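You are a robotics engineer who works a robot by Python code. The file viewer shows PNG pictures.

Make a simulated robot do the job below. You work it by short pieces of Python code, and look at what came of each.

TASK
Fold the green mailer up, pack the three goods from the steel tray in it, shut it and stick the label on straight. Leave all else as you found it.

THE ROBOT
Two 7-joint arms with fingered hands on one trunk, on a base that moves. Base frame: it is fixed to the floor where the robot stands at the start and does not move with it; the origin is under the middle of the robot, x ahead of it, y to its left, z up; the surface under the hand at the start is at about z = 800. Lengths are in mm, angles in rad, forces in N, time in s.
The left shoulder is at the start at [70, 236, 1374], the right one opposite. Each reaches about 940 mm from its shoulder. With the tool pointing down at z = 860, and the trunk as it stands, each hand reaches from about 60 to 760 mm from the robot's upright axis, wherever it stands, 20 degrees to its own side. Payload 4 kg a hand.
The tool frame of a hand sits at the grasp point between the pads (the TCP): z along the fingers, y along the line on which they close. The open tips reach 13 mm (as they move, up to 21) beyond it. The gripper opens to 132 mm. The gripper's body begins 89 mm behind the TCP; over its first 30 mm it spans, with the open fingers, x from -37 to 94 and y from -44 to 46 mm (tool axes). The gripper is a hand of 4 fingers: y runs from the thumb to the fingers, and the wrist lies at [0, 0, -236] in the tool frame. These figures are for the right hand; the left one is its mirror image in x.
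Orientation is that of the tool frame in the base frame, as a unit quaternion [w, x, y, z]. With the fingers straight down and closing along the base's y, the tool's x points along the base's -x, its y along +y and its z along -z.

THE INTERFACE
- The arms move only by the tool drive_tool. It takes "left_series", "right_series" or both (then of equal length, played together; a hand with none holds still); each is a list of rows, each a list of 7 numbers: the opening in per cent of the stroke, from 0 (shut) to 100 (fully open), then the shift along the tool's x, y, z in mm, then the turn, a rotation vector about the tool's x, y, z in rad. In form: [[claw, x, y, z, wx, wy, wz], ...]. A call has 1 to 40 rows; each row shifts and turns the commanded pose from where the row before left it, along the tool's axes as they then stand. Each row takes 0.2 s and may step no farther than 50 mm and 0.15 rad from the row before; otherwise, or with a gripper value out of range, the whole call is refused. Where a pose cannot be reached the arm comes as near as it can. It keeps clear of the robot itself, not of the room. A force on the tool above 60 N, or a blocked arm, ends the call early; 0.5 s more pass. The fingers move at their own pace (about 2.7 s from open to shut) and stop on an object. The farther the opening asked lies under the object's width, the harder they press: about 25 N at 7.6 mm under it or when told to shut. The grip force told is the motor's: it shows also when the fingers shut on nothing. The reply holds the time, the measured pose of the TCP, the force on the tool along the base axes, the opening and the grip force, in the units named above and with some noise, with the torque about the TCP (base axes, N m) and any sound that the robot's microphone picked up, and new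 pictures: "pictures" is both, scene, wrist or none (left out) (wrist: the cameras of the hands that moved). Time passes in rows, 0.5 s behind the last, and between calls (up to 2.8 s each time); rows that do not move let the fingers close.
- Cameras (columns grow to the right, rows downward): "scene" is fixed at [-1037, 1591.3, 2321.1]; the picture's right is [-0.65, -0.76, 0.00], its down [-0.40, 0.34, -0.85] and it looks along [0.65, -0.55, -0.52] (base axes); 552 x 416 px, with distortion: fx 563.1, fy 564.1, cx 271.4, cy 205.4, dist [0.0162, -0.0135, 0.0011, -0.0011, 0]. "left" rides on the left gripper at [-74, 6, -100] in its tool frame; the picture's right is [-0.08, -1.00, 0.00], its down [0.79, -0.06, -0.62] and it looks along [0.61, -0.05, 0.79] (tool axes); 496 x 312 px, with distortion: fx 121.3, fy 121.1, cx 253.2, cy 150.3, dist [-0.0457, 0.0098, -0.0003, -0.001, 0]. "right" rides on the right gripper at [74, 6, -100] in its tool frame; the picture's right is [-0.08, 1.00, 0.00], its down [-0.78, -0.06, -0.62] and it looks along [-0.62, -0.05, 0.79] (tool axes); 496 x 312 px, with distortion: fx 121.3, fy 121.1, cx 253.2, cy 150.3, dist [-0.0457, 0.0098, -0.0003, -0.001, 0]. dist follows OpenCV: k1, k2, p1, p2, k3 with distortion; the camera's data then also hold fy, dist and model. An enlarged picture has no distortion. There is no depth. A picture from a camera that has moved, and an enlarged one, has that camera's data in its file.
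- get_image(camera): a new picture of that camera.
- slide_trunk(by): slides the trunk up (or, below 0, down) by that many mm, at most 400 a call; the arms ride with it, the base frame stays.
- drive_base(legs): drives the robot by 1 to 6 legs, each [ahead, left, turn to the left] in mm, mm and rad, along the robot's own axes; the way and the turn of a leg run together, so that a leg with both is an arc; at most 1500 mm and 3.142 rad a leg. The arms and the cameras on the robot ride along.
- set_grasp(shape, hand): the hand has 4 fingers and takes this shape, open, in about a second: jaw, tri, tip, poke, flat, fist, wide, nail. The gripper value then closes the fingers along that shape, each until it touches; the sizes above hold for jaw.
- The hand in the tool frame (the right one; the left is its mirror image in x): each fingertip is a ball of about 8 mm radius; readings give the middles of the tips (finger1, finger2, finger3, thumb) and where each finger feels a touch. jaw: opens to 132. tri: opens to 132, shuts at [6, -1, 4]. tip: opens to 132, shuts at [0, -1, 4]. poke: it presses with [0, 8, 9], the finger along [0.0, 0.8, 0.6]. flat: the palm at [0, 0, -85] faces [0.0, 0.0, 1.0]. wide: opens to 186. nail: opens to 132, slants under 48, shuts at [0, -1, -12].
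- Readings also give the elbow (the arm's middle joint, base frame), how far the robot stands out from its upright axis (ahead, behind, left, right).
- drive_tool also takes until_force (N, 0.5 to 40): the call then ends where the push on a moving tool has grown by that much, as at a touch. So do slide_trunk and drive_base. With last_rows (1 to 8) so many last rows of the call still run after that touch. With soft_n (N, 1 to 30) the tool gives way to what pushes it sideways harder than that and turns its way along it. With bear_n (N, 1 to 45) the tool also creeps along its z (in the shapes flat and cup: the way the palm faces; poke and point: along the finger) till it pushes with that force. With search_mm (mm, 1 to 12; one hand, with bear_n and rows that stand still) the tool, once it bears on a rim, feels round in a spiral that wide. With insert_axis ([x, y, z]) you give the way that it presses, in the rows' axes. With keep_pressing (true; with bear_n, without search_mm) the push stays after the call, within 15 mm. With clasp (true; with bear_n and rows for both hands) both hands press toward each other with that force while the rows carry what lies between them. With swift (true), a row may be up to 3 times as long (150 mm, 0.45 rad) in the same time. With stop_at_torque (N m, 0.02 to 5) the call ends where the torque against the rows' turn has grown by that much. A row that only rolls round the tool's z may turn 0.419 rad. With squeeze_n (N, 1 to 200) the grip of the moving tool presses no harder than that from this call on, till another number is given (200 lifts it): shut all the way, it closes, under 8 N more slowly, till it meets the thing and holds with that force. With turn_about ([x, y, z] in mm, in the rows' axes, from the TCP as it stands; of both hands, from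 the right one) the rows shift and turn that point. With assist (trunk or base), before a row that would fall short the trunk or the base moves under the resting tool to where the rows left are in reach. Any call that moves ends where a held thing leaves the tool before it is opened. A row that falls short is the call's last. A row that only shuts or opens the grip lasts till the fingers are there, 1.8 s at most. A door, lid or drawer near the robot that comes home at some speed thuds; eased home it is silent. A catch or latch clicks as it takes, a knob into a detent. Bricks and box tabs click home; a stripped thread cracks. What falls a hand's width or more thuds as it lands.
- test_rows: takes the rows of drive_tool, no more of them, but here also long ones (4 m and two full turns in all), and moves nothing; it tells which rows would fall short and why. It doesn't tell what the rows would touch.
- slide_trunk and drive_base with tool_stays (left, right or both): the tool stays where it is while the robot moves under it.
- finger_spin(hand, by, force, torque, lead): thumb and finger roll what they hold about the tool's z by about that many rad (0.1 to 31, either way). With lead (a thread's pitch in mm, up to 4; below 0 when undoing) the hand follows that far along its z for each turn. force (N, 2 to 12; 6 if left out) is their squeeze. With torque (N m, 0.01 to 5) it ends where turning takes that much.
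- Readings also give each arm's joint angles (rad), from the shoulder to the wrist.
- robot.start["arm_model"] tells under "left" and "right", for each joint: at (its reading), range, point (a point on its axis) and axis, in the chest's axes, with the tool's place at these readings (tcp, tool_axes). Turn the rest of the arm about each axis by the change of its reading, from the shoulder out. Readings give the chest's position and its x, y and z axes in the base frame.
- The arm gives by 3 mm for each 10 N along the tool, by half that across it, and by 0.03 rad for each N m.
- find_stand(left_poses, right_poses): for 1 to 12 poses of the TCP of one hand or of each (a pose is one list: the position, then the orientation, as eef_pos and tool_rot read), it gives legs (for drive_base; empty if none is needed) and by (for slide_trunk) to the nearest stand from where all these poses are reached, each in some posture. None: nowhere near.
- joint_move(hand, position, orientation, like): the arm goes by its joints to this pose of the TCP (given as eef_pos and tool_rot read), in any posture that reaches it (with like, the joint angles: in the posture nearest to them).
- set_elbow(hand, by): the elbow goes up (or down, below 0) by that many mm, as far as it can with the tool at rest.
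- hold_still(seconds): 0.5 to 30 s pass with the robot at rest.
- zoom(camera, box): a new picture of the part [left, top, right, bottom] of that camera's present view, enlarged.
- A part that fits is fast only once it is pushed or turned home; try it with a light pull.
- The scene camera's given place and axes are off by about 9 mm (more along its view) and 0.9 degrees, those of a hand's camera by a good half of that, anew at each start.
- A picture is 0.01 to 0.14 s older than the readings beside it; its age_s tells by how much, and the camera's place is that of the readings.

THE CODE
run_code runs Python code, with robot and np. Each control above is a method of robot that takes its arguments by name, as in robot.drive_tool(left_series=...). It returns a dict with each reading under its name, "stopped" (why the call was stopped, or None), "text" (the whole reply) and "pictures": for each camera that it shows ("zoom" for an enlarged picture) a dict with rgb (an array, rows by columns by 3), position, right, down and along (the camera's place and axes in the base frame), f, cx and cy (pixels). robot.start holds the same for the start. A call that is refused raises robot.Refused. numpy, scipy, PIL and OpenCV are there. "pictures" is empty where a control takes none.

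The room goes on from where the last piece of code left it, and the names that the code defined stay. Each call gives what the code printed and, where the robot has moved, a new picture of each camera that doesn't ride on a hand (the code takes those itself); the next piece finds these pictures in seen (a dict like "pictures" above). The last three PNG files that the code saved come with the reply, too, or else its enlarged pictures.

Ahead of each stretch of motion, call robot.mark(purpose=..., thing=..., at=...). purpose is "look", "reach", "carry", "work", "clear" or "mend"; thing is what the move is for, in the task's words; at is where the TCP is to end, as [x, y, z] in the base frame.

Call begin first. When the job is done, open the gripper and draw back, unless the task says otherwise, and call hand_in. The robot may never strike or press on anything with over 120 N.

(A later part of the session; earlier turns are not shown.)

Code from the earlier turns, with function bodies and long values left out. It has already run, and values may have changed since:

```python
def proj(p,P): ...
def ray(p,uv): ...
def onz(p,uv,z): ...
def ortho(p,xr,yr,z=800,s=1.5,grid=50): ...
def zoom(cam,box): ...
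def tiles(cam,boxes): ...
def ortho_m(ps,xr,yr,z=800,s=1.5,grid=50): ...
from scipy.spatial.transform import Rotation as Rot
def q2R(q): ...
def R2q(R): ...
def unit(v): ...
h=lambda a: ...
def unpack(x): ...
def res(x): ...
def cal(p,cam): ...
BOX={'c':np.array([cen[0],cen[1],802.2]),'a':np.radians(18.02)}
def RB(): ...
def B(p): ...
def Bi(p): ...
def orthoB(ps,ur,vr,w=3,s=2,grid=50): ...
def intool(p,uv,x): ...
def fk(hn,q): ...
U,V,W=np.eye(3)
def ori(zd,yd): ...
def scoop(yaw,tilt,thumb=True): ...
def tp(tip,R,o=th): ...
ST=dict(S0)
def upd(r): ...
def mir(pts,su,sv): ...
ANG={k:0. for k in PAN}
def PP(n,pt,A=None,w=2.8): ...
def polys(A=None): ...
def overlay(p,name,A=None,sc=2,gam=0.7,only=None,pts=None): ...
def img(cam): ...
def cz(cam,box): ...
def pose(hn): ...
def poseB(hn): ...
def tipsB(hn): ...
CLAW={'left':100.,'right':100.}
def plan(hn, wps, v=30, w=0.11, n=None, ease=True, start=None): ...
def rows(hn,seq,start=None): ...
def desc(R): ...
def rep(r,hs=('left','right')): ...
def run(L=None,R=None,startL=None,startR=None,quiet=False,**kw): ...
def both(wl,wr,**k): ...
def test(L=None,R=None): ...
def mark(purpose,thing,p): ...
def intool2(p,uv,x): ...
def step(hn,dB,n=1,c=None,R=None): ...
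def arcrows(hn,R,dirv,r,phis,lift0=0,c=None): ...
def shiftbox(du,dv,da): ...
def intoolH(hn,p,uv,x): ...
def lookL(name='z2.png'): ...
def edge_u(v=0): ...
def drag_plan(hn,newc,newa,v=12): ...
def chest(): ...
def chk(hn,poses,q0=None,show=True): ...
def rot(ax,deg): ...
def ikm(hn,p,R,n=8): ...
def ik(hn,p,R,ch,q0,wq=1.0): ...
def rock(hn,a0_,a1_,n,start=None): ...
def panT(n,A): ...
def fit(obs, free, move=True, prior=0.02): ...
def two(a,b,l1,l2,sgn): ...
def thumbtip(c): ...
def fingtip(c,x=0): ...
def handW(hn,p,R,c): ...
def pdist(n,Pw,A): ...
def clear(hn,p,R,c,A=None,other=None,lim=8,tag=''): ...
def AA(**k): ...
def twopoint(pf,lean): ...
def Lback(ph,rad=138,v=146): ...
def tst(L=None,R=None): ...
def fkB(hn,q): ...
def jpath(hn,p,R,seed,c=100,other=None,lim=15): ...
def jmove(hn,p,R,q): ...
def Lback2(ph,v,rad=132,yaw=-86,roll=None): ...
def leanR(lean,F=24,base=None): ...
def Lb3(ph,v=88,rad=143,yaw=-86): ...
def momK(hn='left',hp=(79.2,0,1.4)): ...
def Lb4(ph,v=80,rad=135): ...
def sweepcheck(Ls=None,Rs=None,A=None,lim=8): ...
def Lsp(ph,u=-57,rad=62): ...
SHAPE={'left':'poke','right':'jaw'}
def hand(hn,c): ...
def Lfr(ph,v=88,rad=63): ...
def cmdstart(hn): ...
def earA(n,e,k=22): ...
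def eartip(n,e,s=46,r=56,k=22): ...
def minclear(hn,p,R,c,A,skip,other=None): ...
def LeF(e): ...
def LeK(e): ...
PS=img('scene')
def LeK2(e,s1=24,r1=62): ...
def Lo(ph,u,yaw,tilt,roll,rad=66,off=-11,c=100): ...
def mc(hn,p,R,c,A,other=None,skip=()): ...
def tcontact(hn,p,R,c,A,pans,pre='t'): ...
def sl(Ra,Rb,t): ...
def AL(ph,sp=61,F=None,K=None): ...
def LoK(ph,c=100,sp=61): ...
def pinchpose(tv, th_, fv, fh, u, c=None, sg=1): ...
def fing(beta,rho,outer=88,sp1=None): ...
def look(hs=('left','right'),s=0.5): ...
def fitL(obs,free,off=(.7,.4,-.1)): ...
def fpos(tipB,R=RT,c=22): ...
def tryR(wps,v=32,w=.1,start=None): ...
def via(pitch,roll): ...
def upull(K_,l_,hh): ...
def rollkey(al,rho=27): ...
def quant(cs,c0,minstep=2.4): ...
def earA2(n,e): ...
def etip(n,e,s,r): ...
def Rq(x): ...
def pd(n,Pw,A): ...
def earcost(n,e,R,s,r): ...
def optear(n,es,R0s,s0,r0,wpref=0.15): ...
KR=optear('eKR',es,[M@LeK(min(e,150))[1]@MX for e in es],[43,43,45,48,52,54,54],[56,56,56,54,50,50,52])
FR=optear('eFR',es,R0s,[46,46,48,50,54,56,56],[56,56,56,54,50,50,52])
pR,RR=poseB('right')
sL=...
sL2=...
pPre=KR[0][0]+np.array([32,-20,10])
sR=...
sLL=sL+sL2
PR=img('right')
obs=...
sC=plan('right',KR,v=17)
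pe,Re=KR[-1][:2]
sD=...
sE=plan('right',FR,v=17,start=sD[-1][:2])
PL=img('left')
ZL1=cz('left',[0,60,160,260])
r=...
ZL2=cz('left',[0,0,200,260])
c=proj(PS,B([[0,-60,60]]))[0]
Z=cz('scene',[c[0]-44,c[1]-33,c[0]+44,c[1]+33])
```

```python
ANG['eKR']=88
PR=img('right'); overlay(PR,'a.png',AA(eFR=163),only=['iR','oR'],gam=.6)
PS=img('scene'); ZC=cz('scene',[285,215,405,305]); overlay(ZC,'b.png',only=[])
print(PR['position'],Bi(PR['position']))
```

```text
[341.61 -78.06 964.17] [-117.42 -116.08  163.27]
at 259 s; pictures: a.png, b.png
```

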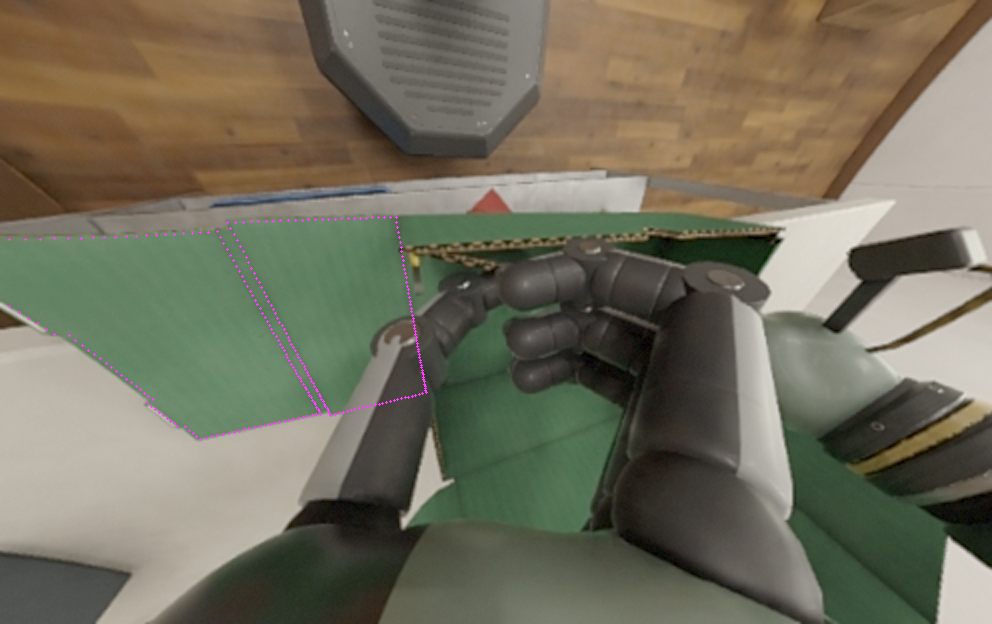

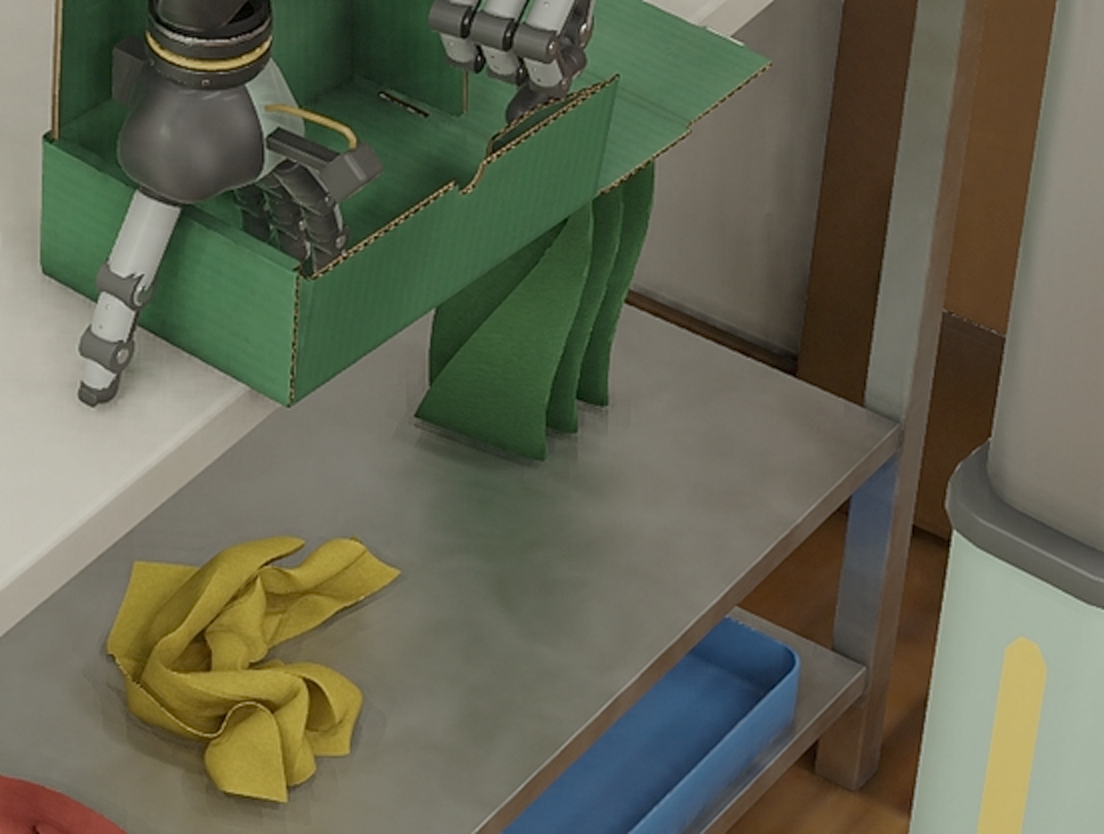

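```python
for uv in ((440,275),(548,322),(385,232)): print('wall foot',onz(PS,uv,0).round(),Bi(onz(PS,uv,0)).round())
print('table corner',Bi(onz(ZC,h((860,-60)),800.9)).round())
ANG['eFR']=88; othL=(*poseB('left'),100); EU=-36
SHAPE['right']='jaw'
CF=50
def RoK(ph,rad=146):
    ks=[0,15,35,60,90]
    u=np.interp(ph,ks,[-82,-82,-72,-38,-10]); g=np.interp(ph,ks,[20,20,15,6,0]); tilt=np.interp(ph,ks,[84,84,85,87,88])
    R=scoop(90-g,tilt); A=AA(oR=ph); off=-35.
    for it in range(40):
        tip=np.array([u,-123.5,1.4])+rot(-U,ph)@np.array([0,-rad,off]); p=tip-R@fingtip(CF,0); d=tcontact('right',p,R,CF,A,['oR','sR','iR'],'f')
        if d[0]<0.05: break
        off+=d[0]*.9
    return p,R,CF
for ph in (0,8,15,25,35,48,60,75,90):
    p,R,c=RoK(ph); print(ph,'f3',(p+R@fingtip(c,-23)).round(),'th',(p+R@thumbtip(c)).round(),end=' '); clear('right',p,R,c,AA(oR=ph),othL,lim=9)
def rollR(al,rho=58,u=-10):
    H2=np.array([np.interp(al,[-90,-45,-20,0,20,90],[123.5,120.5,119,118.3,117.8,117.5]),np.interp(al,[-90,-45,-20,0,20,40],[86.4,85.4,84,82,81,80.5])]); a=np.radians(al)
    f=H2+rho*np.array([-np.cos(a),-np.sin(a)])+9.6*np.array([-np.sin(a),np.cos(a)]); tv=np.interp(al,[-90,-45,0,40,90],[136.5,136,135,134,133.2])
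    L=17.5+1.32*CF; th_=max(f[1]-np.sqrt(max(0,L*L-(tv-f[0])**2)),np.interp(al,[20,50,90],[27,22,22]))
    return pinchpose(-tv,th_,-f[0],f[1],u,sg=-1)
for al in (-90,-70,-45,-20,0,15,28,40,50,65,80,90):
    p,R,c=rollR(al); print(al,round(c),desc(R),'th',(p+R@thumbtip(c)).round(),end=' '); tot=al+90
    clear('right',p,R,c,AA(oR=90,sR=min(tot*.7,90),iR=tot-min(tot*.7,90),eFR=90,eKR=90),othL,lim=5)
```

```text
wall foot [  451. -1091.     0.] [ -123. -1135.  -801.]
wall foot [ -212. -1219.     0.] [ -796. -1187.  -801.]
wall foot [ 1000. -1193.     0.] [  411. -1298.  -801.]
table corner [ -35. -418.    0.]
0 f3 [ -60. -277.  -13.] th [ -85. -279.  -96.]  right [ -85. -278.  -53.] iR/f0:0.0 iR/f1:4.0 iR/ftip:4.7
8 f3 [ -60. -278.   10.] th [ -85. -279.  -73.]  right [ -85. -278.  -31.] iR/f0:0.0 iR/ftip:3.3 iR/f1:5.6
15 f3 [ -60. -275.   29.] th [ -85. -277.  -54.]  right [ -85. -276.  -11.] iR/f0:0.0 iR/ftip:2.3 iR/f1:6.7
25 f3 [ -55. -267.   55.] th [ -80. -269.  -28.]  right [ -80. -268.   14.] iR/ftip:0.0 iR/f0:0.5 iR/f1:5.2
35 f3 [ -50. -255.   77.] th [ -74. -257.   -6.]  right [ -74. -257.   37.] iR/ftip:0.0 iR/f0:0.7 iR/f1:5.4
48 f3 [ -32. -235.  102.] th [ -56. -237.   18.]  right [ -56. -238.   61.] iR/ftip:0.0 iR/f0:3.2
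60 f3 [ -15. -209.  122.] th [ -39. -213.   39.]  right [ -39. -214.   81.] iR/ftip:0.0 iR/f0:4.6
75 f3 [  -1. -173.  140.] th [ -24. -177.   56.]  right [ -24. -179.   99.] iR/ftip:0.0 iR/f0:6.3
90 f3 [  13. -133.  147.] th [ -10. -138.   64.]  right [ -10. -140.  107.] eFR/ttip:3.2 oR/ttip:3.2 iR/ftip:0.0 iR/f0:7.5
-90 50 z[ 0.    1.   -0.03] y[0.   0.03 1.  ] th [ -10. -136.   61.]  right [ -10. -139.  104.] eFR/ttip:4.6 oR/ttip:2.1 iR/ftip:-0.3
-70 50 z[ 0.    0.96 -0.28] y[0.   0.28 0.96] th [ -10. -136.   64.]  right [ -10. -128.  106.] eFR/ttip:4.4 oR/ttip:1.9 iR/ftip:-0.3
-45 50 z[ 0.    0.81 -0.58] y[0.   0.58 0.81] th [ -10. -136.   66.]  right [ -10. -114.  103.] eFR/ttip:4.1 oR/ttip:1.6 iR/ftip:-0.3
-20 50 z[ 0.   0.6 -0.8] y[0.  0.8 0.6] th [ -10. -135.   64.]  right [ -10. -104.   92.] eFR/ttip:3.5 oR/ttip:1.0 iR/ftip:-0.6
0 50 z[ 0.    0.46 -0.89] y[0.   0.89 0.46] th [ -10. -135.   54.]  right [-10. -99.  77.] eFR/ttip:3.1 oR/ttip:0.6 iR/ftip:-1.4
15 50 z[ 0.    0.45 -0.89] y[0.   0.89 0.45] th [ -10. -135.   39.]  right [-10. -98.  62.] eFR/ttip:2.7 oR/ttip:0.2 oR/t0:4.7 iR/ftip:-1.2
28 48 z[ 0.    0.46 -0.89] y[0.   0.89 0.46] th [ -10. -134.   26.]  right [ -10. -100.   48.] eFR/ttip:2.4 oR/ttip:-0.1 oR/t0:4.6 iR/ftip:-0.7
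40 41 z[ 0.    0.39 -0.92] y[0.   0.92 0.39] th [ -10. -134.   24.]  right [ -10. -102.   41.] eFR/ttip:2.1 oR/ttip:-0.4 oR/t0:4.1 iR/ftip:-0.4
50 35 z[ 0.    0.34 -0.94] y[0.   0.94 0.34] th [ -10. -134.   22.]  right [ -10. -104.   36.] eFR/ttip:1.9 oR/ttip:-0.6 oR/t0:3.9 iR/ftip:-0.4
65 25 z[ 0.    0.22 -0.97] y[0.   0.97 0.22] th [ -10. -134.   22.]  right [ -10. -109.   31.] eFR/ttip:1.7 oR/ttip:-0.8 oR/t0:3.4 iR/ftip:-0.3
80 14 z[ 0.    0.12 -0.99] y[0.   0.99 0.12] th [ -10. -133.   22.]  right [ -10. -115.   28.] eFR/ttip:1.5 oR/ttip:-1.0 oR/t0:3.1 iR/ftip:-0.3 iR/f0:4.5
90 6 z[ 0.    0.07 -1.  ] y[0.   1.   0.07] th [ -10. -133.   22.]  right [ -10. -120.   27.] eFR/ttip:1.3 eFR/ftip:3.2 eKR/ftip:3.2 oR/ttip:-1.2 oR/t0:3.0 iR/ftip:-0.3 iR/f0:4.0 iR/ttip:4.8
at 259 s; pictures: none, as the robot has not moved
```

```python
SHAPE['right']='poke'; p0,R0=poseB('right')
RX=sl(R0,scoop(80,40),.5)
sX=plan('right',[(p0+[10,-12,22],R0,100),(np.array([-52,-135,122]),RX,100)],v=26); print(len(sX)); 
SHAPE['right']='jaw'; clear('right',*sX[-1],None,othL,lim=15,tag='jaw open')
pS,RS,_=RoK(0); pPre=pS+np.array([-12,-32,-6])
sY=plan('right',[(np.array([-95,-255,105]),sl(RX,RS,.45),72),(np.array([-112,-335,20]),sl(RX,RS,.9),CF),(pPre+[-6,-10,6],RS,CF),(pS+[-3,-9,-6],RS,CF),(pS+[0,0,-2],RS,CF)],v=32,w=.12,start=sX[-1][:2])
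cs=quant([s[2] for s in sY],100); sY=[(p,R,c) for (p,R,_),c in zip(sY,cs)]; print(len(sY),np.round(cs)); sweepcheck(None,sY,lim=8)
phs=[2,7,13,20,27,34,41,48,55,62,69,76,82,86,89]
sU=[RoK(ph) for ph in phs]
alsA=[-86,-78,-69,-60,-51,-42,-33,-24,-16,-8,0,7,14,20,25]
sV=[(*rollR(a)[:2],CF) for a in alsA]
def tstlong(R):
    return robot.test_rows(right_series=rows('right',R))['text'].split('\n')[0]
print(tstlong(sX+sY)); print(tstlong(sX[1::2]+sY[::-2][::-1]+sU[::2]+sV[::2]+[rollR(a) for a in (50,70,90)]))
```

```text
5
jaw open right [ -52. -135.  122.] 
15 [100.  94.  87.  81.  75.  69.  64.  59.  53.  50.  50.  50.  50.  50.  50.]
13 right [ -87. -285.  -59.] iR/f0:7.8
14 right [ -85. -278.  -55.] iR/f0:1.3 iR/f1:4.2 iR/ftip:6.7
every row is in reach
every row is in reach
at 259 s; pictures: scene
```

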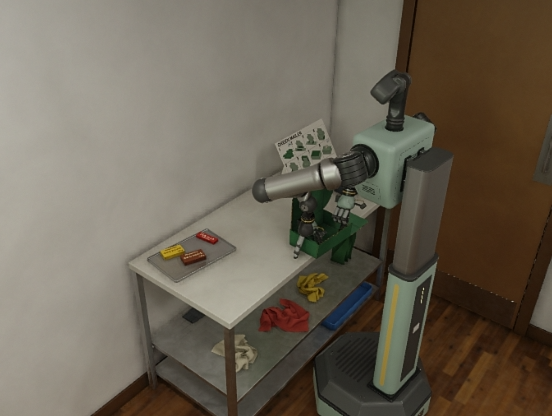

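```python
def okrows(hn,seq,start=None):
    a=np.array(rows(hn,seq,start)); m1=np.linalg.norm(a[:,1:4],axis=1).max(); m2=np.linalg.norm(a[:,4:],axis=1).max(); assert m1<49 and m2<0.149,(m1,m2); return round(m1,1),round(m2,3)
rr=lambda ph: np.interp(ph,[0,30,90],[139,141,143])
pS,RS,_=RoK(0,rr(0)); pPre=pS+np.array([-14,-38,-6])
SHAPE['right']='poke'; mark('clear','mailer: right front ear',sX[-1][0]); r=run(R=sX,quiet=True); print(r['stopped'])
r=upd(robot.set_grasp(shape='jaw',hand='right')); SHAPE['right']='jaw'; CLAW['right']=100
sY=plan('right',[(np.array([-95,-255,105]),sl(RX,RS,.45),72),(np.array([-112,-335,20]),sl(RX,RS,.9),CF),(pPre+[-6,-10,6],RS,CF),(pS+[-3,-9,-6],RS,CF),(pS+[0,0,-3],RS,CF)],v=32,w=.12)
cs=quant([s[2] for s in sY],100); sY=[(p,R,c) for (p,R,_),c in zip(sY,cs)]; print(okrows('right',sY))
mark('reach','mailer: right side wall',sY[-1][0]); r=run(R=sY,squeeze_n=200)
PR=img('right'); overlay(PR,'a.png',only=['iR','oR','eFR','eKR'],gam=.6)
c=proj(PS,B([[-30,-180,20]]))[0]; Z=cz('scene',[c[0]-40,c[1]-30,c[0]+40,c[1]+30]); overlay(Z,'c.png',only=['iR','eFR','eKR'])
```

```text
None
(np.float64(35.9), np.float64(0.11))
t 265.3 stopped None
  left [ -6.2 105.7  11. ] z[ 0.   -0.02 -1.  ] y[ 0.02 -1.    0.02] F [-0.7  3.9 30.4] T [-0.5  0.2  0. ] open 132.2 q [ 1.13  0.49 -1.89  1.85 -1.14 -0.51  1.32]
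  right [ -88.3 -270.6  -65.6] z[ 0.34  0.94 -0.1 ] y[0.04 0.09 1.  ] F [ 0.3 -0.2 -0.2] T [-0.01 -0.01  0.  ] open 65.9 q [ 0.02  0.73 -1.19  0.73  0.26  1.42  0.53]
   left_still pressing with : 30
   left_touch : [[-22.7, 75.8, 11.8], [0.1, 73.6, 10.7], [22.4, 74.2, 10.9], [0.0, -76.4, 10.8]]
   right joints allow a turn about the tool's z of : [3.491, -4.189]
at 265 s; pictures: scene, a.png, c.png
```

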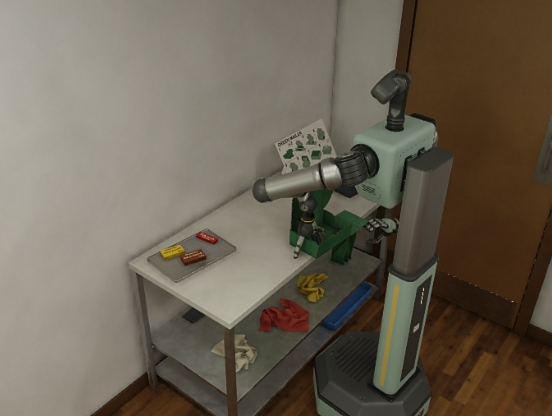

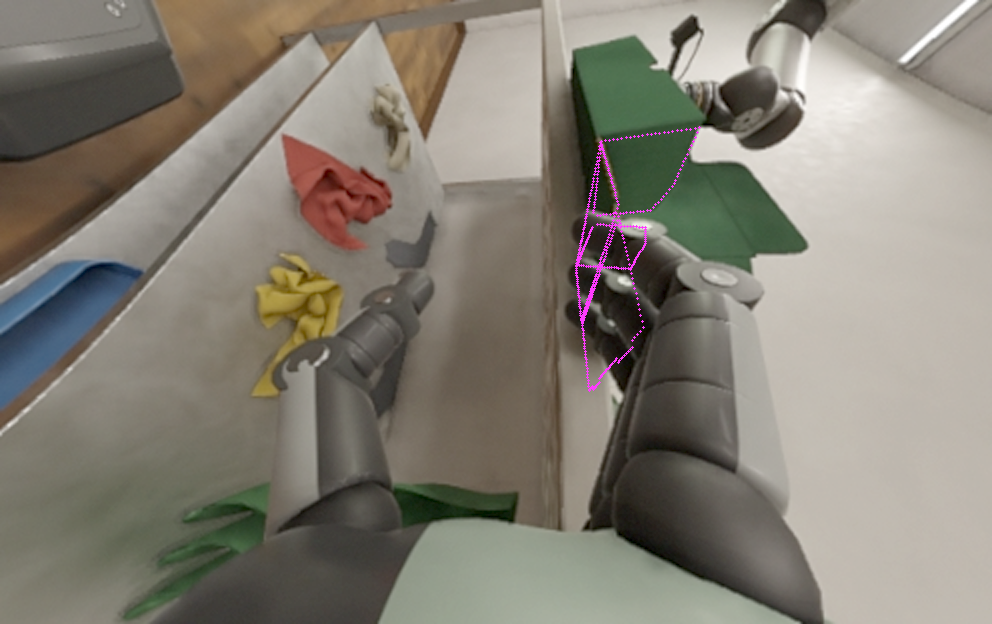

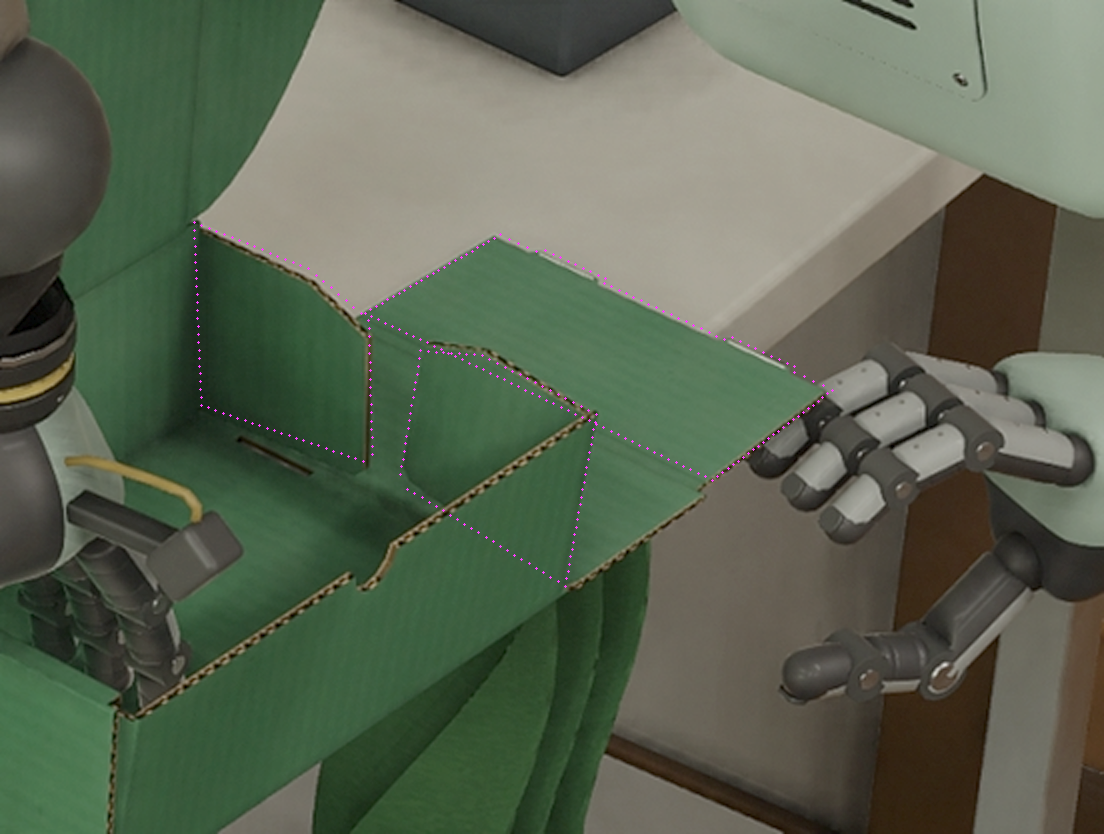

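```python
def RoK2(ph):
    p,R,c=RoK(ph,rr(ph)); return p+U*np.interp(ph,[0,35,90],[7,7,0]),R,c
sU=[RoK2(ph) for ph in [0,4,10,16,23,30,37,44,51,58,65,72,79,85,89]]
sV=[(*rollR(a)[:2],CF) for a in alsA]
seq=sU+sV; print(okrows('right',seq),tst(R=seq))
for i in (0,3,6,8): clear('right',*seq[i],AA(oR=[0,4,10,16,23,30,37,44,51][i]),othL,lim=12)
mark('work','mailer: right side wall',seq[-1][0]); r=run(R=seq); print(tipsB('right').round(1))
A=AA(oR=90,sR=85,iR=30,eFR=90,eKR=90)
ZR=cz('right',[120,20,370,260]); overlay(ZR,'a.png',A,only=['iR','oR'],gam=.6)
ZL2=cz('left',[0,0,200,260]); overlay(ZL2,'b.png',A,only=[],gam=.5)
c=proj(PS,B([[0,-100,60]]))[0]; Z=cz('scene',[c[0]-40,c[1]-30,c[0]+40,c[1]+30]); overlay(Z,'c.png',A,only=['iR','oR'])
```

```text
(np.float64(20.3), np.float64(0.121)) every row is in reach
 right [ -78. -271.  -60.] iR/f1:0.0 iR/f0:2.7 iR/ftip:11.4 table/ftip:8.9 table/f0:11.1
 right [ -78. -270.  -12.] iR/f1:-0.4 iR/f0:-0.3 iR/ftip:1.8
 right [ -65. -250.   38.] iR/ftip:0.0 iR/f0:1.1 iR/f1:2.9
 right [ -47. -230.   63.] iR/ftip:0.0 iR/f0:3.3 iR/f1:8.5 table/t2:9.7 table/t1:11.0
t 271.8 stopped None
  left [ -3.3 106.4  11.4] z[ 0.01 -0.03 -1.  ] y[ 0.04 -1.    0.03] F [ 6.5  5.7 30.1] T [-0.69  0.19  0.68] open 130.1 q [ 1.13  0.49 -1.88  1.85 -1.13 -0.51  1.33]
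  right [ -14.7 -101.6   59.4] z[-0.01  0.49 -0.87] y[-0.03  0.87  0.49] F [-14.6 -13.3  20.2] T [ 0.24 -0.16  0.73] open 68.3 q [ 0.92  0.96 -1.64  2.03 -0.74 -0.25  0.76]
   left_still pressing with : 30
   left_touch : [[-24.3, 77.9, 10.7], [0.0, 73.5, 10.8], [22.2, 74.1, 11.5], [-1.2, -78.5, 9.4]]
   right_touch : [[21.1, 40.4, 9.4], [-0.9, 40.1, 10.1], [-24.7, 42.9, 10.8], [2.8, -38.3, 7.4]]
   right joints allow a turn about the tool's z of : [2.269, -4.014]
[[ -39.1  -65.6   75.6]
 [ -16.2  -61.6   76.4]
 [   7.   -59.8   77.3]
 [ -12.8 -138.4   35.2]]
at 272 s; pictures: scene, a.png, b.png, c.png
```

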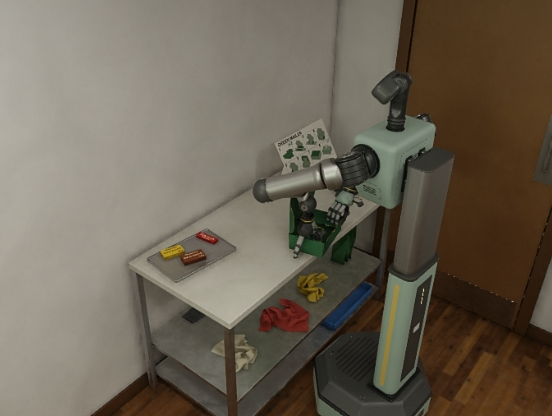

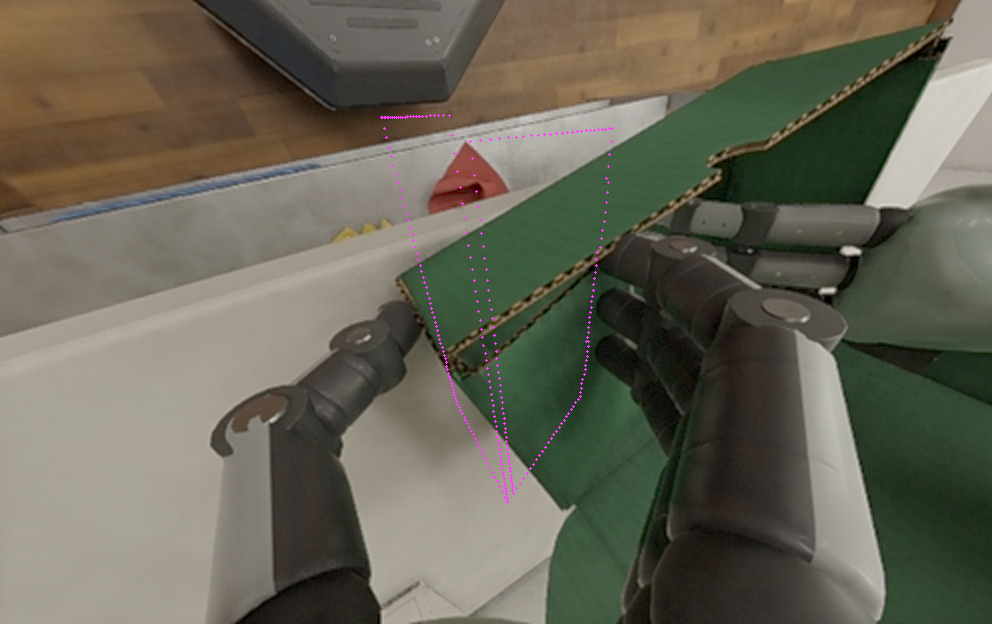

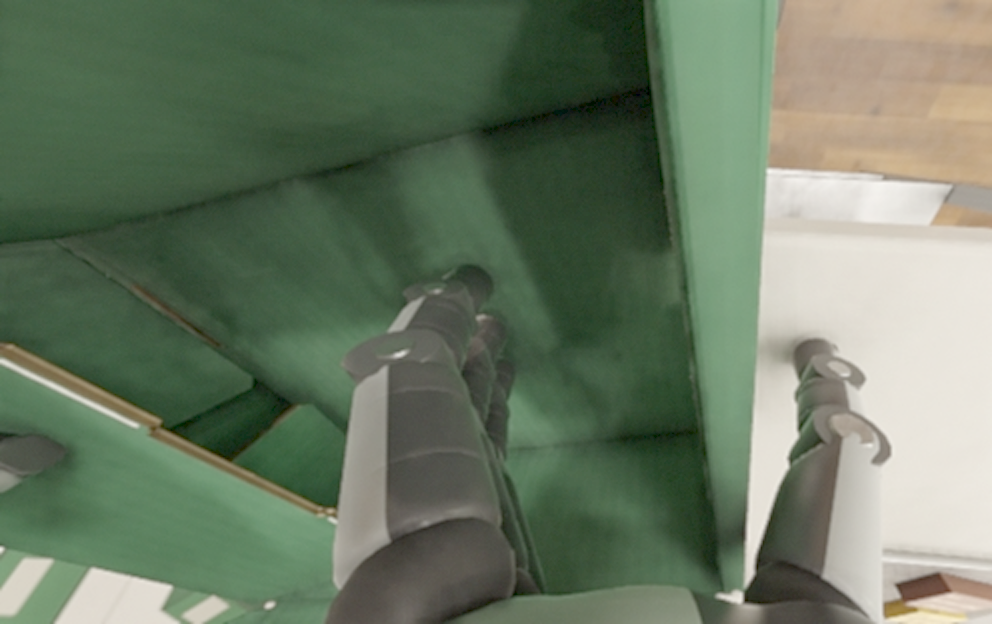

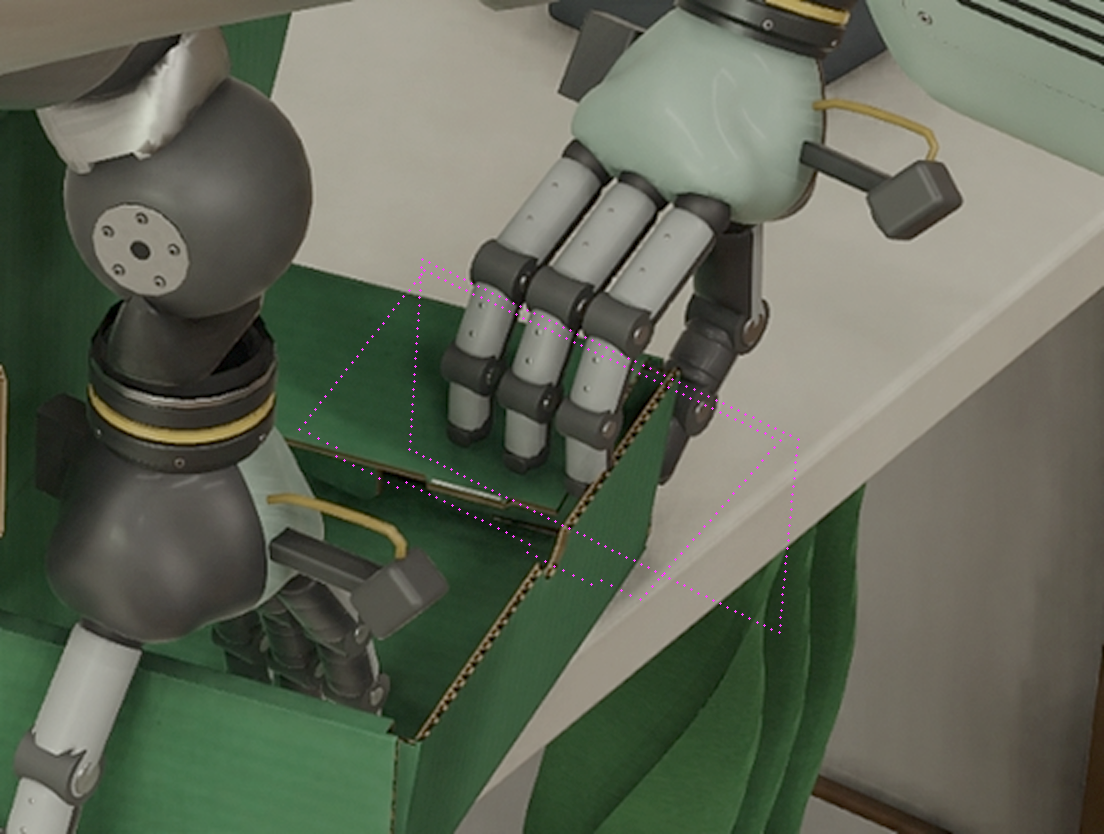

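```python
ANG.update(oR=90,sR=80,iR=20,eFR=90,eKR=90)
stash=(BOX['c'].copy(),BOX['a'])
Q=rot(W,20); piv=np.array([-5,31,0]); d=piv-Q@piv; shiftbox(d[0],d[1],20)
obs=[(ZR,(397,280),'oR',(-80.7,-123.5,0)),(ZR,(445,360),'F',(-157,-121,1.4)),(ZR,(563,511),'oR',(80.7,-202.5,0)),(ZR,(951,20),'F',(-157,121,1.4)),(Z,(672,372),'F',(-157,-121,1.4)),(Z,(415,742),'F',(-157,121,1.4)),(Z,(393,735),'oL',(-80.7,202.5,0)),(Z,(557,512),'iR',(-73.4,-284,1.4)),(ZL2,(132,288),'base',(-58,-117,2.8)),(ZL2,(218,345),'base',(-26,-117,2.8)),(ZL2,(152,428),'iR',(-26.5,-284,0))]
fit(obs,['F','oR','iR'],move=True)
fit([(ZL2,(252,388),'eFR',(-84,-193,2.8)),(ZL2,(298,405),'eKR',(84,-193,2.8))],['eFR','eKR'],move=False)
overlay(ZR,'a.png',gam=.6); overlay(ZL2,'b.png',gam=.5); overlay(Z,'c.png')
for hn in ('left','right'): print(hn,poseB(hn)[0].round(1),desc(poseB(hn)[1]),tipsB(hn).round(1).tolist(),(np.array(ST[hn+'_wrist_force'])@RB()).round(1))
clear('right',*poseB('right'),50,lim=4); clear('left',*poseB('left'),100,lim=6); print(BOX,np.degrees(BOX['a']))
```

```text
{'F': np.float64(83.8), 'oR': np.float64(91.9), 'iR': np.float64(20.5)} move [12.68  0.49 -2.54] res [-0.5 -0.1  0.2 -1.8 -0.4 -1.2 -4.1  4.   4.5 -1.8  2.3 -0.2  1.4  0.8  0.9 -1.4  4.5 -2.7  3.5 -1.8  0.8  0.4]
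{'eFR': np.float64(101.0), 'eKR': np.float64(105.0)} move [] res [-0.5 -5.5  0.  -0.5]
left [  5.2 101.1  11.4] z[-0.   -0.03 -1.  ] y[-0.26 -0.97  0.03] [[-36.1, 37.4, 8.3], [-14.0, 30.4, 8.4], [7.3, 22.6, 8.9], [25.0, 174.6, 6.8]] [ 7.9  3.5 30.1]
right [-68.  -93.9  59.4] z[ 0.14  0.47 -0.87] y[0.23 0.84 0.49] [[-80.5, -52.2, 75.6], [-57.5, -55.3, 76.4], [-34.8, -60.6, 77.3], [-77.3, -129.6, 35.2]] [-17.9  -8.4  20.2]
 right [-68. -94.  59.] F/ftip:-2.6 F/ttip:-1.6 F/f0:-1.2 F/t0:2.4 eFR/ttip:-3.2 eFR/t0:1.2 oR/ttip:-5.4 oR/t0:-0.6 iR/ftip:-4.6 iR/f0:3.1
 left [  5. 101.  11.] base/ftip:-3.0 base/f0:4.9 oL/t2:5.1 sL/t2:5.4 table/ttip:-3.8 table/ftip:-0.2 table/t0:3.9
{'c': array([466.22,  61.28, 800.9 ]), 'a': np.float64(0.41727380543013315)} 23.908027952509723
at 272 s; pictures: a.png, b.png, c.png
```

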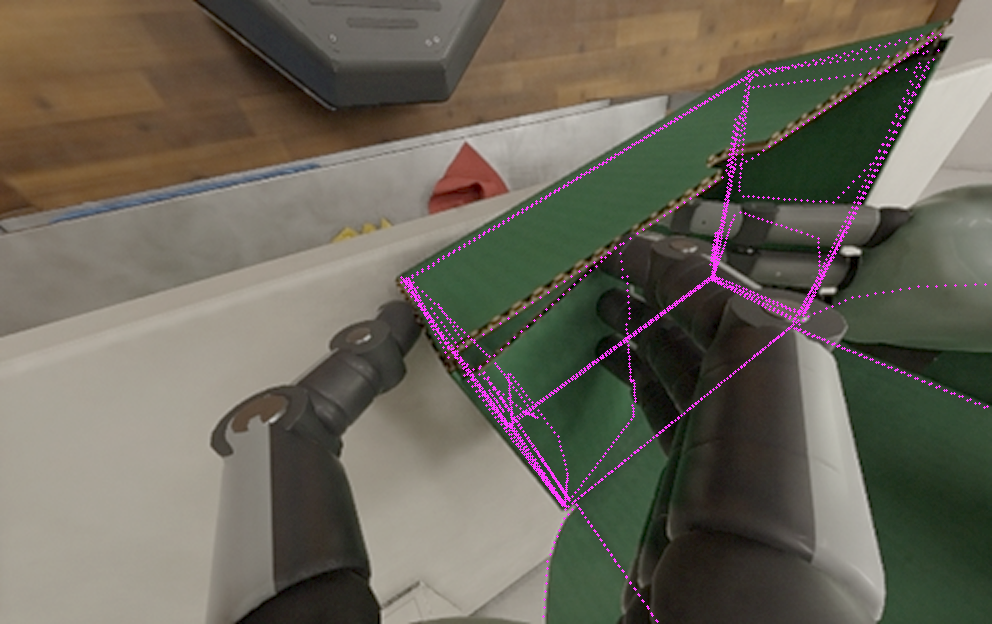

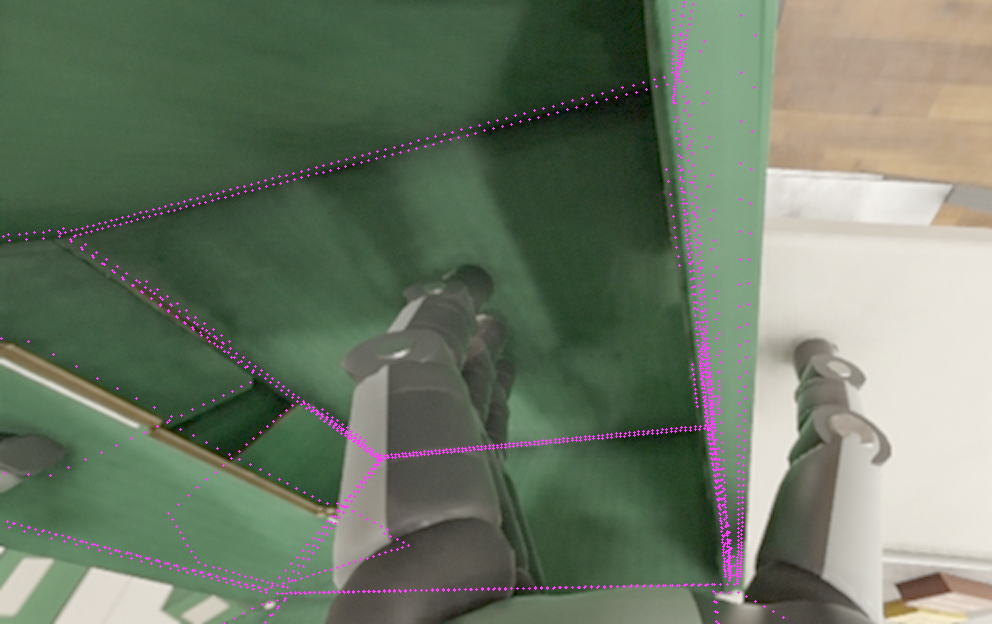

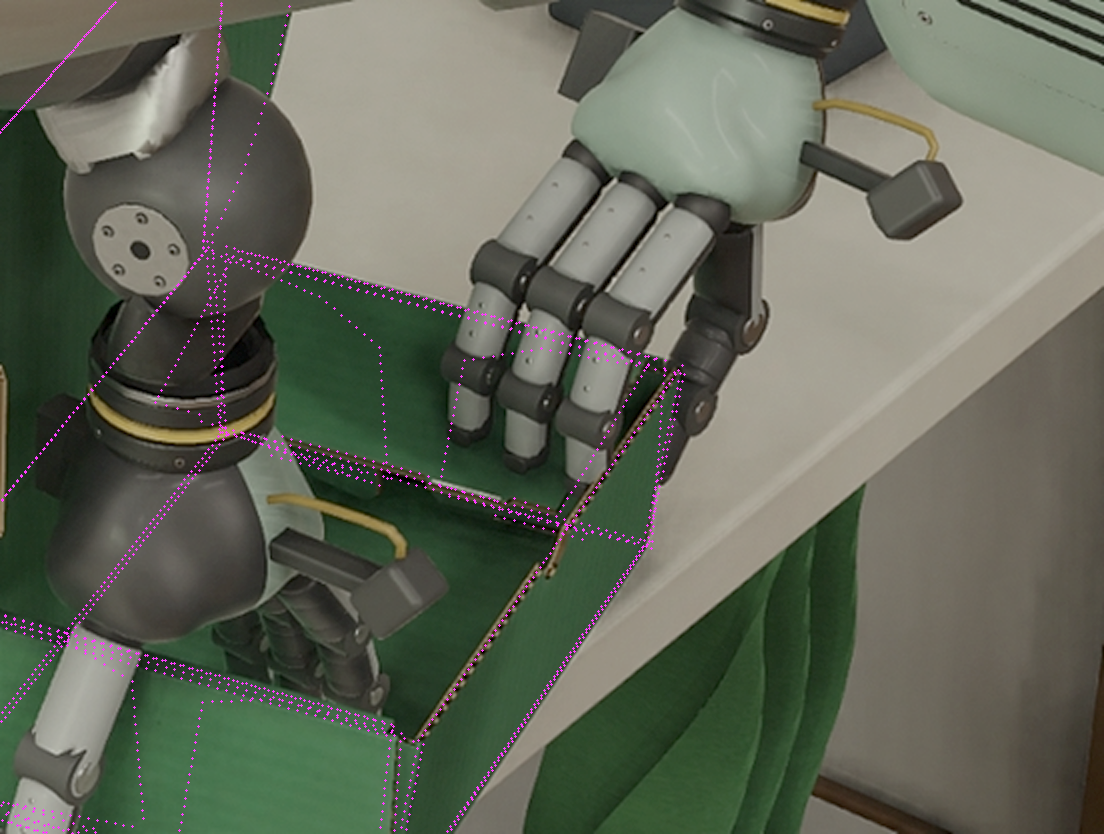

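```python
def conv(p,R,old):
    c0,a0=old; R0=Rot.from_euler('z',a0).as_matrix(); return Bi(c0+R0@p),RB().T@R0@R
stR=conv(seq[-1][0],seq[-1][1],stash); print(stR[0],poseB('right')[0],cmdstart('right')[0])
EU=-200
othL=(*poseB('left'),100); pm,Rm_=poseB('right')
def rk(al,u,out=1.5):
    p,R,c=rollR(al,u=u); return p+[0,-out,0],R,CF
k0=rk(0,-66,0); k1=rk(-14,-58); k2=rk(-24,-36,2); k3=rk(-22,-14,1.5)
wps=[(pm+[0,-1,4],Rm_,CF),(k0[0]+[0,-1,2],sl(Rm_,k0[1],.45),CF),(k1[0],sl(Rm_,k1[1],.9),CF),k2,k3]
sM=plan('right',wps,v=10,w=.07,start=stR); print(len(sM),okrows('right',sM,stR))
for p,R,c in sM: print((p+R@thumbtip(c)).round(),(p+R@fingtip(c,23)).round(),(p+R@fingtip(c,-23)).round())
mark('mend','mailer: right inner wall',sM[-1][0]); r=run(R=sM,startR=stR); print(tipsB('right').round(1))
A=AA(oR=89,sR=55,iR=14,eFR=90,eKR=90)
ZR=cz('right',[120,20,370,260]); overlay(ZR,'a.png',A,only=['iR','oR','F'],gam=.6)
ZL2=cz('left',[0,0,200,260]); overlay(ZL2,'b.png',A,only=['eFR','eKR','base'],gam=.5)
c=proj(PS,B([[0,-100,60]]))[0]; Z=cz('scene',[c[0]-40,c[1]-30,c[0]+40,c[1]+30]); overlay(Z,'c.png',A,only=['iR','oR','F'])
```

```text
[-62.85 -93.01  49.79] [-68.   -93.87  59.4 ] [-61.73 -91.79  54.75]
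13 (np.float64(9.9), np.float64(0.063))
[ -75. -127.   29.] [-75. -50.  68.] [-31. -63.  68.]
[ -77. -128.   35.] [-78. -51.  74.] [-34. -64.  74.]
[ -76. -130.   43.] [-81. -53.  82.] [-36. -64.  83.]
[ -73. -133.   52.] [-82. -57.  91.] [-37. -65.  91.]
[ -70. -136.   57.] [-83. -60.  97.] [-38. -66.  97.]
[ -65. -136.   60.] [-82. -63. 102.] [-36. -66. 102.]
[ -58. -137.   62.] [-80. -66. 107.] [-34. -67. 107.]
[ -51. -138.   64.] [-73. -69. 112.] [-27. -69. 112.]
[ -41. -138.   65.] [-63. -71. 115.] [-17. -72. 115.]
[ -32. -138.   65.] [-55. -72. 116.] [ -9. -72. 116.]
[ -23. -138.   65.] [-46. -72. 116.] [  0. -72. 116.]
[ -17. -137.   65.] [-40. -71. 115.] [  6. -71. 115.]
[ -14. -137.   64.] [-37. -70. 115.] [  9. -70. 115.]
t 275.0 stopped None
  left [ 6.9 98.7 10.4] z[ 0.01 -0.03 -1.  ] y[-0.24 -0.97  0.03] F [ 8.4 -0.3 31.1] T [-0.51  0.05  1.21] open 131.9 q [ 1.13  0.49 -1.88  1.85 -1.13 -0.53  1.35]
  right [ -20.2 -109.3   96.9] z[-0.01  0.61 -0.79] y[-0.02  0.79  0.61] F [-13.4  -6.5   1.9] T [-0.06 -0.25  0.77] open 59.1 q [ 1.07  0.89 -1.61  1.8  -0.9   0.18  0.48]
   left_still pressing with : 30
   left_touch : [[-24.0, 74.7, 11.3], [0.0, 73.8, 10.8], [22.7, 75.4, 12.0], [0.0, -77.4, 9.7]]
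   right_touch : [[19.5, 33.2, 12.8], None, None, [1.6, -34.9, 9.0]]
   right joints allow a turn about the tool's z of : [2.618, -3.665]
[[ -43.7  -81.4  112.4]
 [ -21.4  -75.8  116.3]
 [   1.5  -75.6  116.7]
 [ -18.9 -139.    69.2]]
at 275 s; pictures: scene, a.png, b.png, c.png
```

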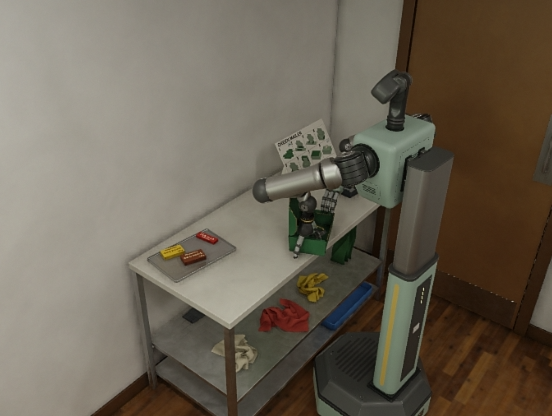

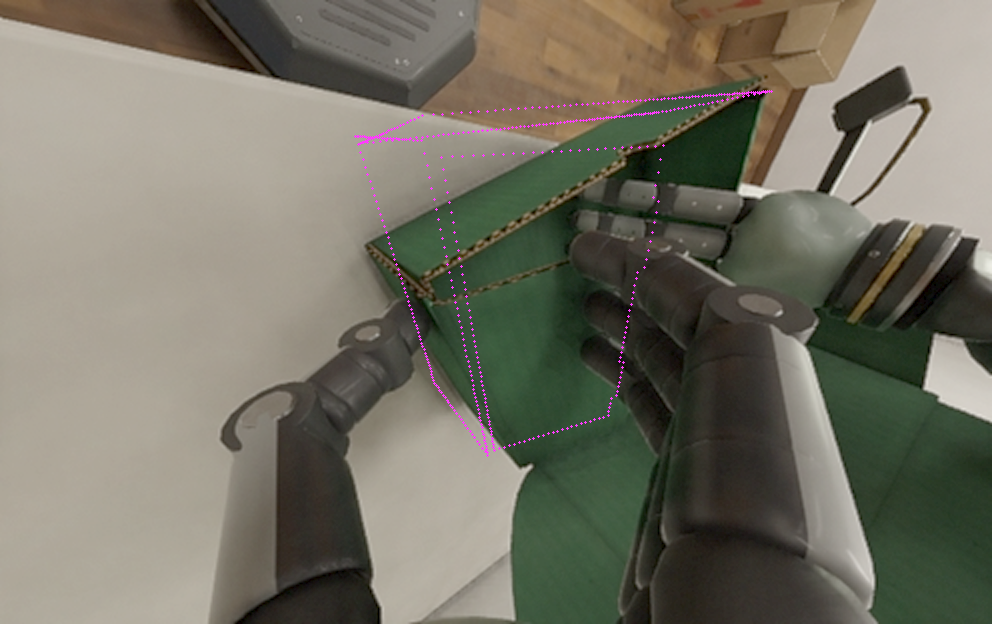

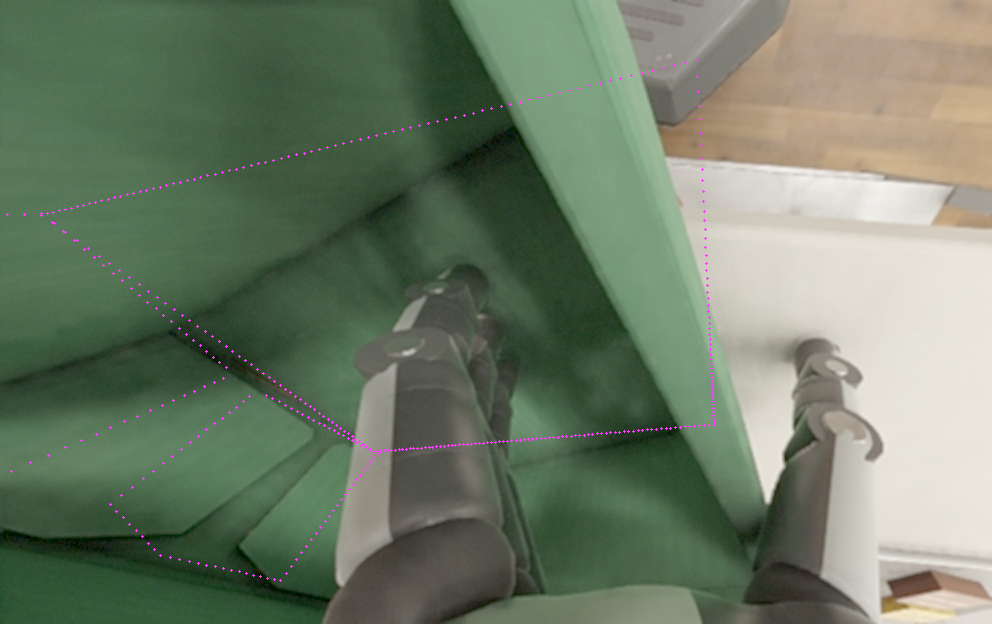

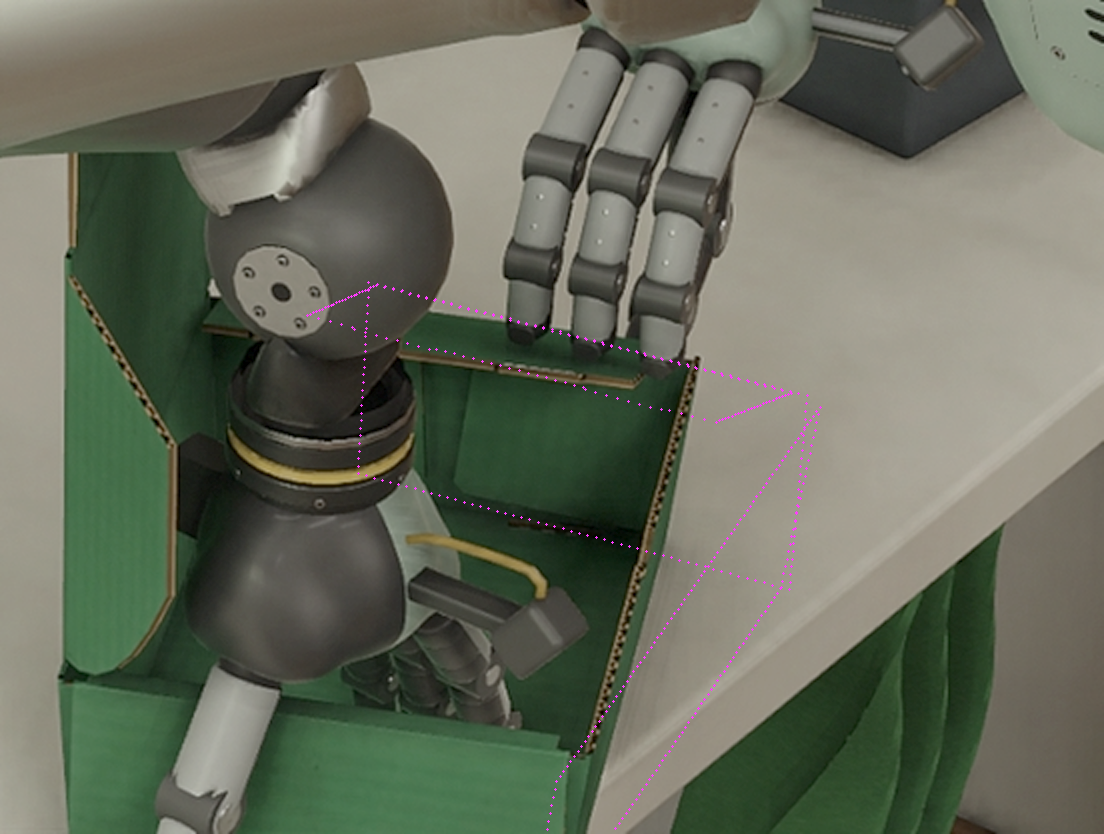

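```python
stash=(BOX['c'].copy(),BOX['a']); cmdR=(sM[-1][0].copy(),sM[-1][1].copy())
ANG.update(oR=90,sR=55,iR=14,eFR=90,eKR=90)
Q=rot(W,17); piv=np.array([-14,31,0]); d=piv-Q@piv; shiftbox(d[0],d[1],17)
obs=[(ZR,(366,247),'oR',(-80.7,-123.5,0)),(ZR,(419,282),'F',(-157,-121,1.4)),(ZR,(519,466),'oR',(80.7,-202.5,0)),(ZR,(766,77),'F',(-157,121,1.4)),(Z,(696,360),'F',(-157,-121,1.4)),(Z,(590,753),'F',(-157,121,1.4)),(Z,(567,753),'oL',(-80.7,202.5,0)),(Z,(637,382),'iR',(-73.4,-284,1.4)),(Z,(203,327),'iR',(73.4,-284,1.4)),(Z,(60,680),'oL',(80.7,202.5,0))]
fit(obs,['F','oR','iR'],move=True)
fit([(ZL2,(315,435),'eFR',(-84,-193,2.8)),(ZL2,(337,445),'eKR',(84,-193,2.8)),(ZL2,(183,532),'eFR',(-139,-195,2.8)),(ZL2,(240,548),'eKR',(139,-195,2.8))],['eFR','eKR'],move=False)
overlay(ZR,'a.png',gam=.6); overlay(ZL2,'b.png',gam=.5)
c=proj(PS,B([[0,0,80]]))[0]; ZW=cz('scene',[c[0]-64,c[1]-48,c[0]+64,c[1]+48]); overlay(ZW,'c.png')
for hn in ('left','right'): print(hn,poseB(hn)[0].round(1),desc(poseB(hn)[1]),tipsB(hn).round(1).tolist(),(np.array(ST[hn+'_wrist_force'])@RB()).round(1))
clear('right',*poseB('right'),45,lim=4); clear('left',*poseB('left'),100,lim=10); print(BOX,np.degrees(BOX['a']))
```

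```text
{'F': np.float64(83.6), 'oR': np.float64(90.6), 'iR': np.float64(12.9)} move [10.84 -4.92 -4.71] res [-0.8  0.3  1.5 -0.6  1.2  3.  -1.8  2.4  2.6 -1.1  0.5  1.2  0.1  1.  -0.8  0.6 -0.1 -0.7  3.2  1.1]
{'eFR': np.float64(89.0), 'eKR': np.float64(83.7)} move [] res [-0.2 -3.9 -0.7  0.6 -0.3 -3.1  1.5 -1. ]
left [ 7.1 95.5 10.4] z[ 0.   -0.03 -1.  ] y[-0.44 -0.9   0.03] [[-47.2, 38.0, 6.8], [-26.4, 28.4, 8.0], [-5.2, 19.9, 7.1], [40.9, 163.7, 5.7]] [ 8.1 -2.1 31.1]
right [ -63.6 -102.    96.9] z[ 0.12  0.6  -0.79] y[0.15 0.78 0.61] [[-80.7, -69.8, 112.4], [-57.6, -69.0, 116.3], [-35.2, -73.7, 116.7], [-68.6, -131.3, 69.2]] [-14.5  -3.5   1.9]
 right [ -64. -102.   97.] eFR/ttip:-2.0 eFR/t0:3.8 oR/ttip:-3.5 oR/t0:2.3 sR/ttip:2.9 iR/ftip:2.3
 left [ 7. 95. 10.] base/ftip:-4.2 base/f0:3.7 eKL/t2:3.4 oL/t2:-1.0 sL/t2:-1.3 iL/t2:3.0 table/ttip:-4.9 table/ftip:-1.4 table/t0:2.8 table/f0:6.5
{'c': array([483.15,  73.06, 800.9 ]), 'a': np.float64(0.6317330149721273)} 36.19563553697774
at 275 s; pictures: a.png, b.png, c.png
```

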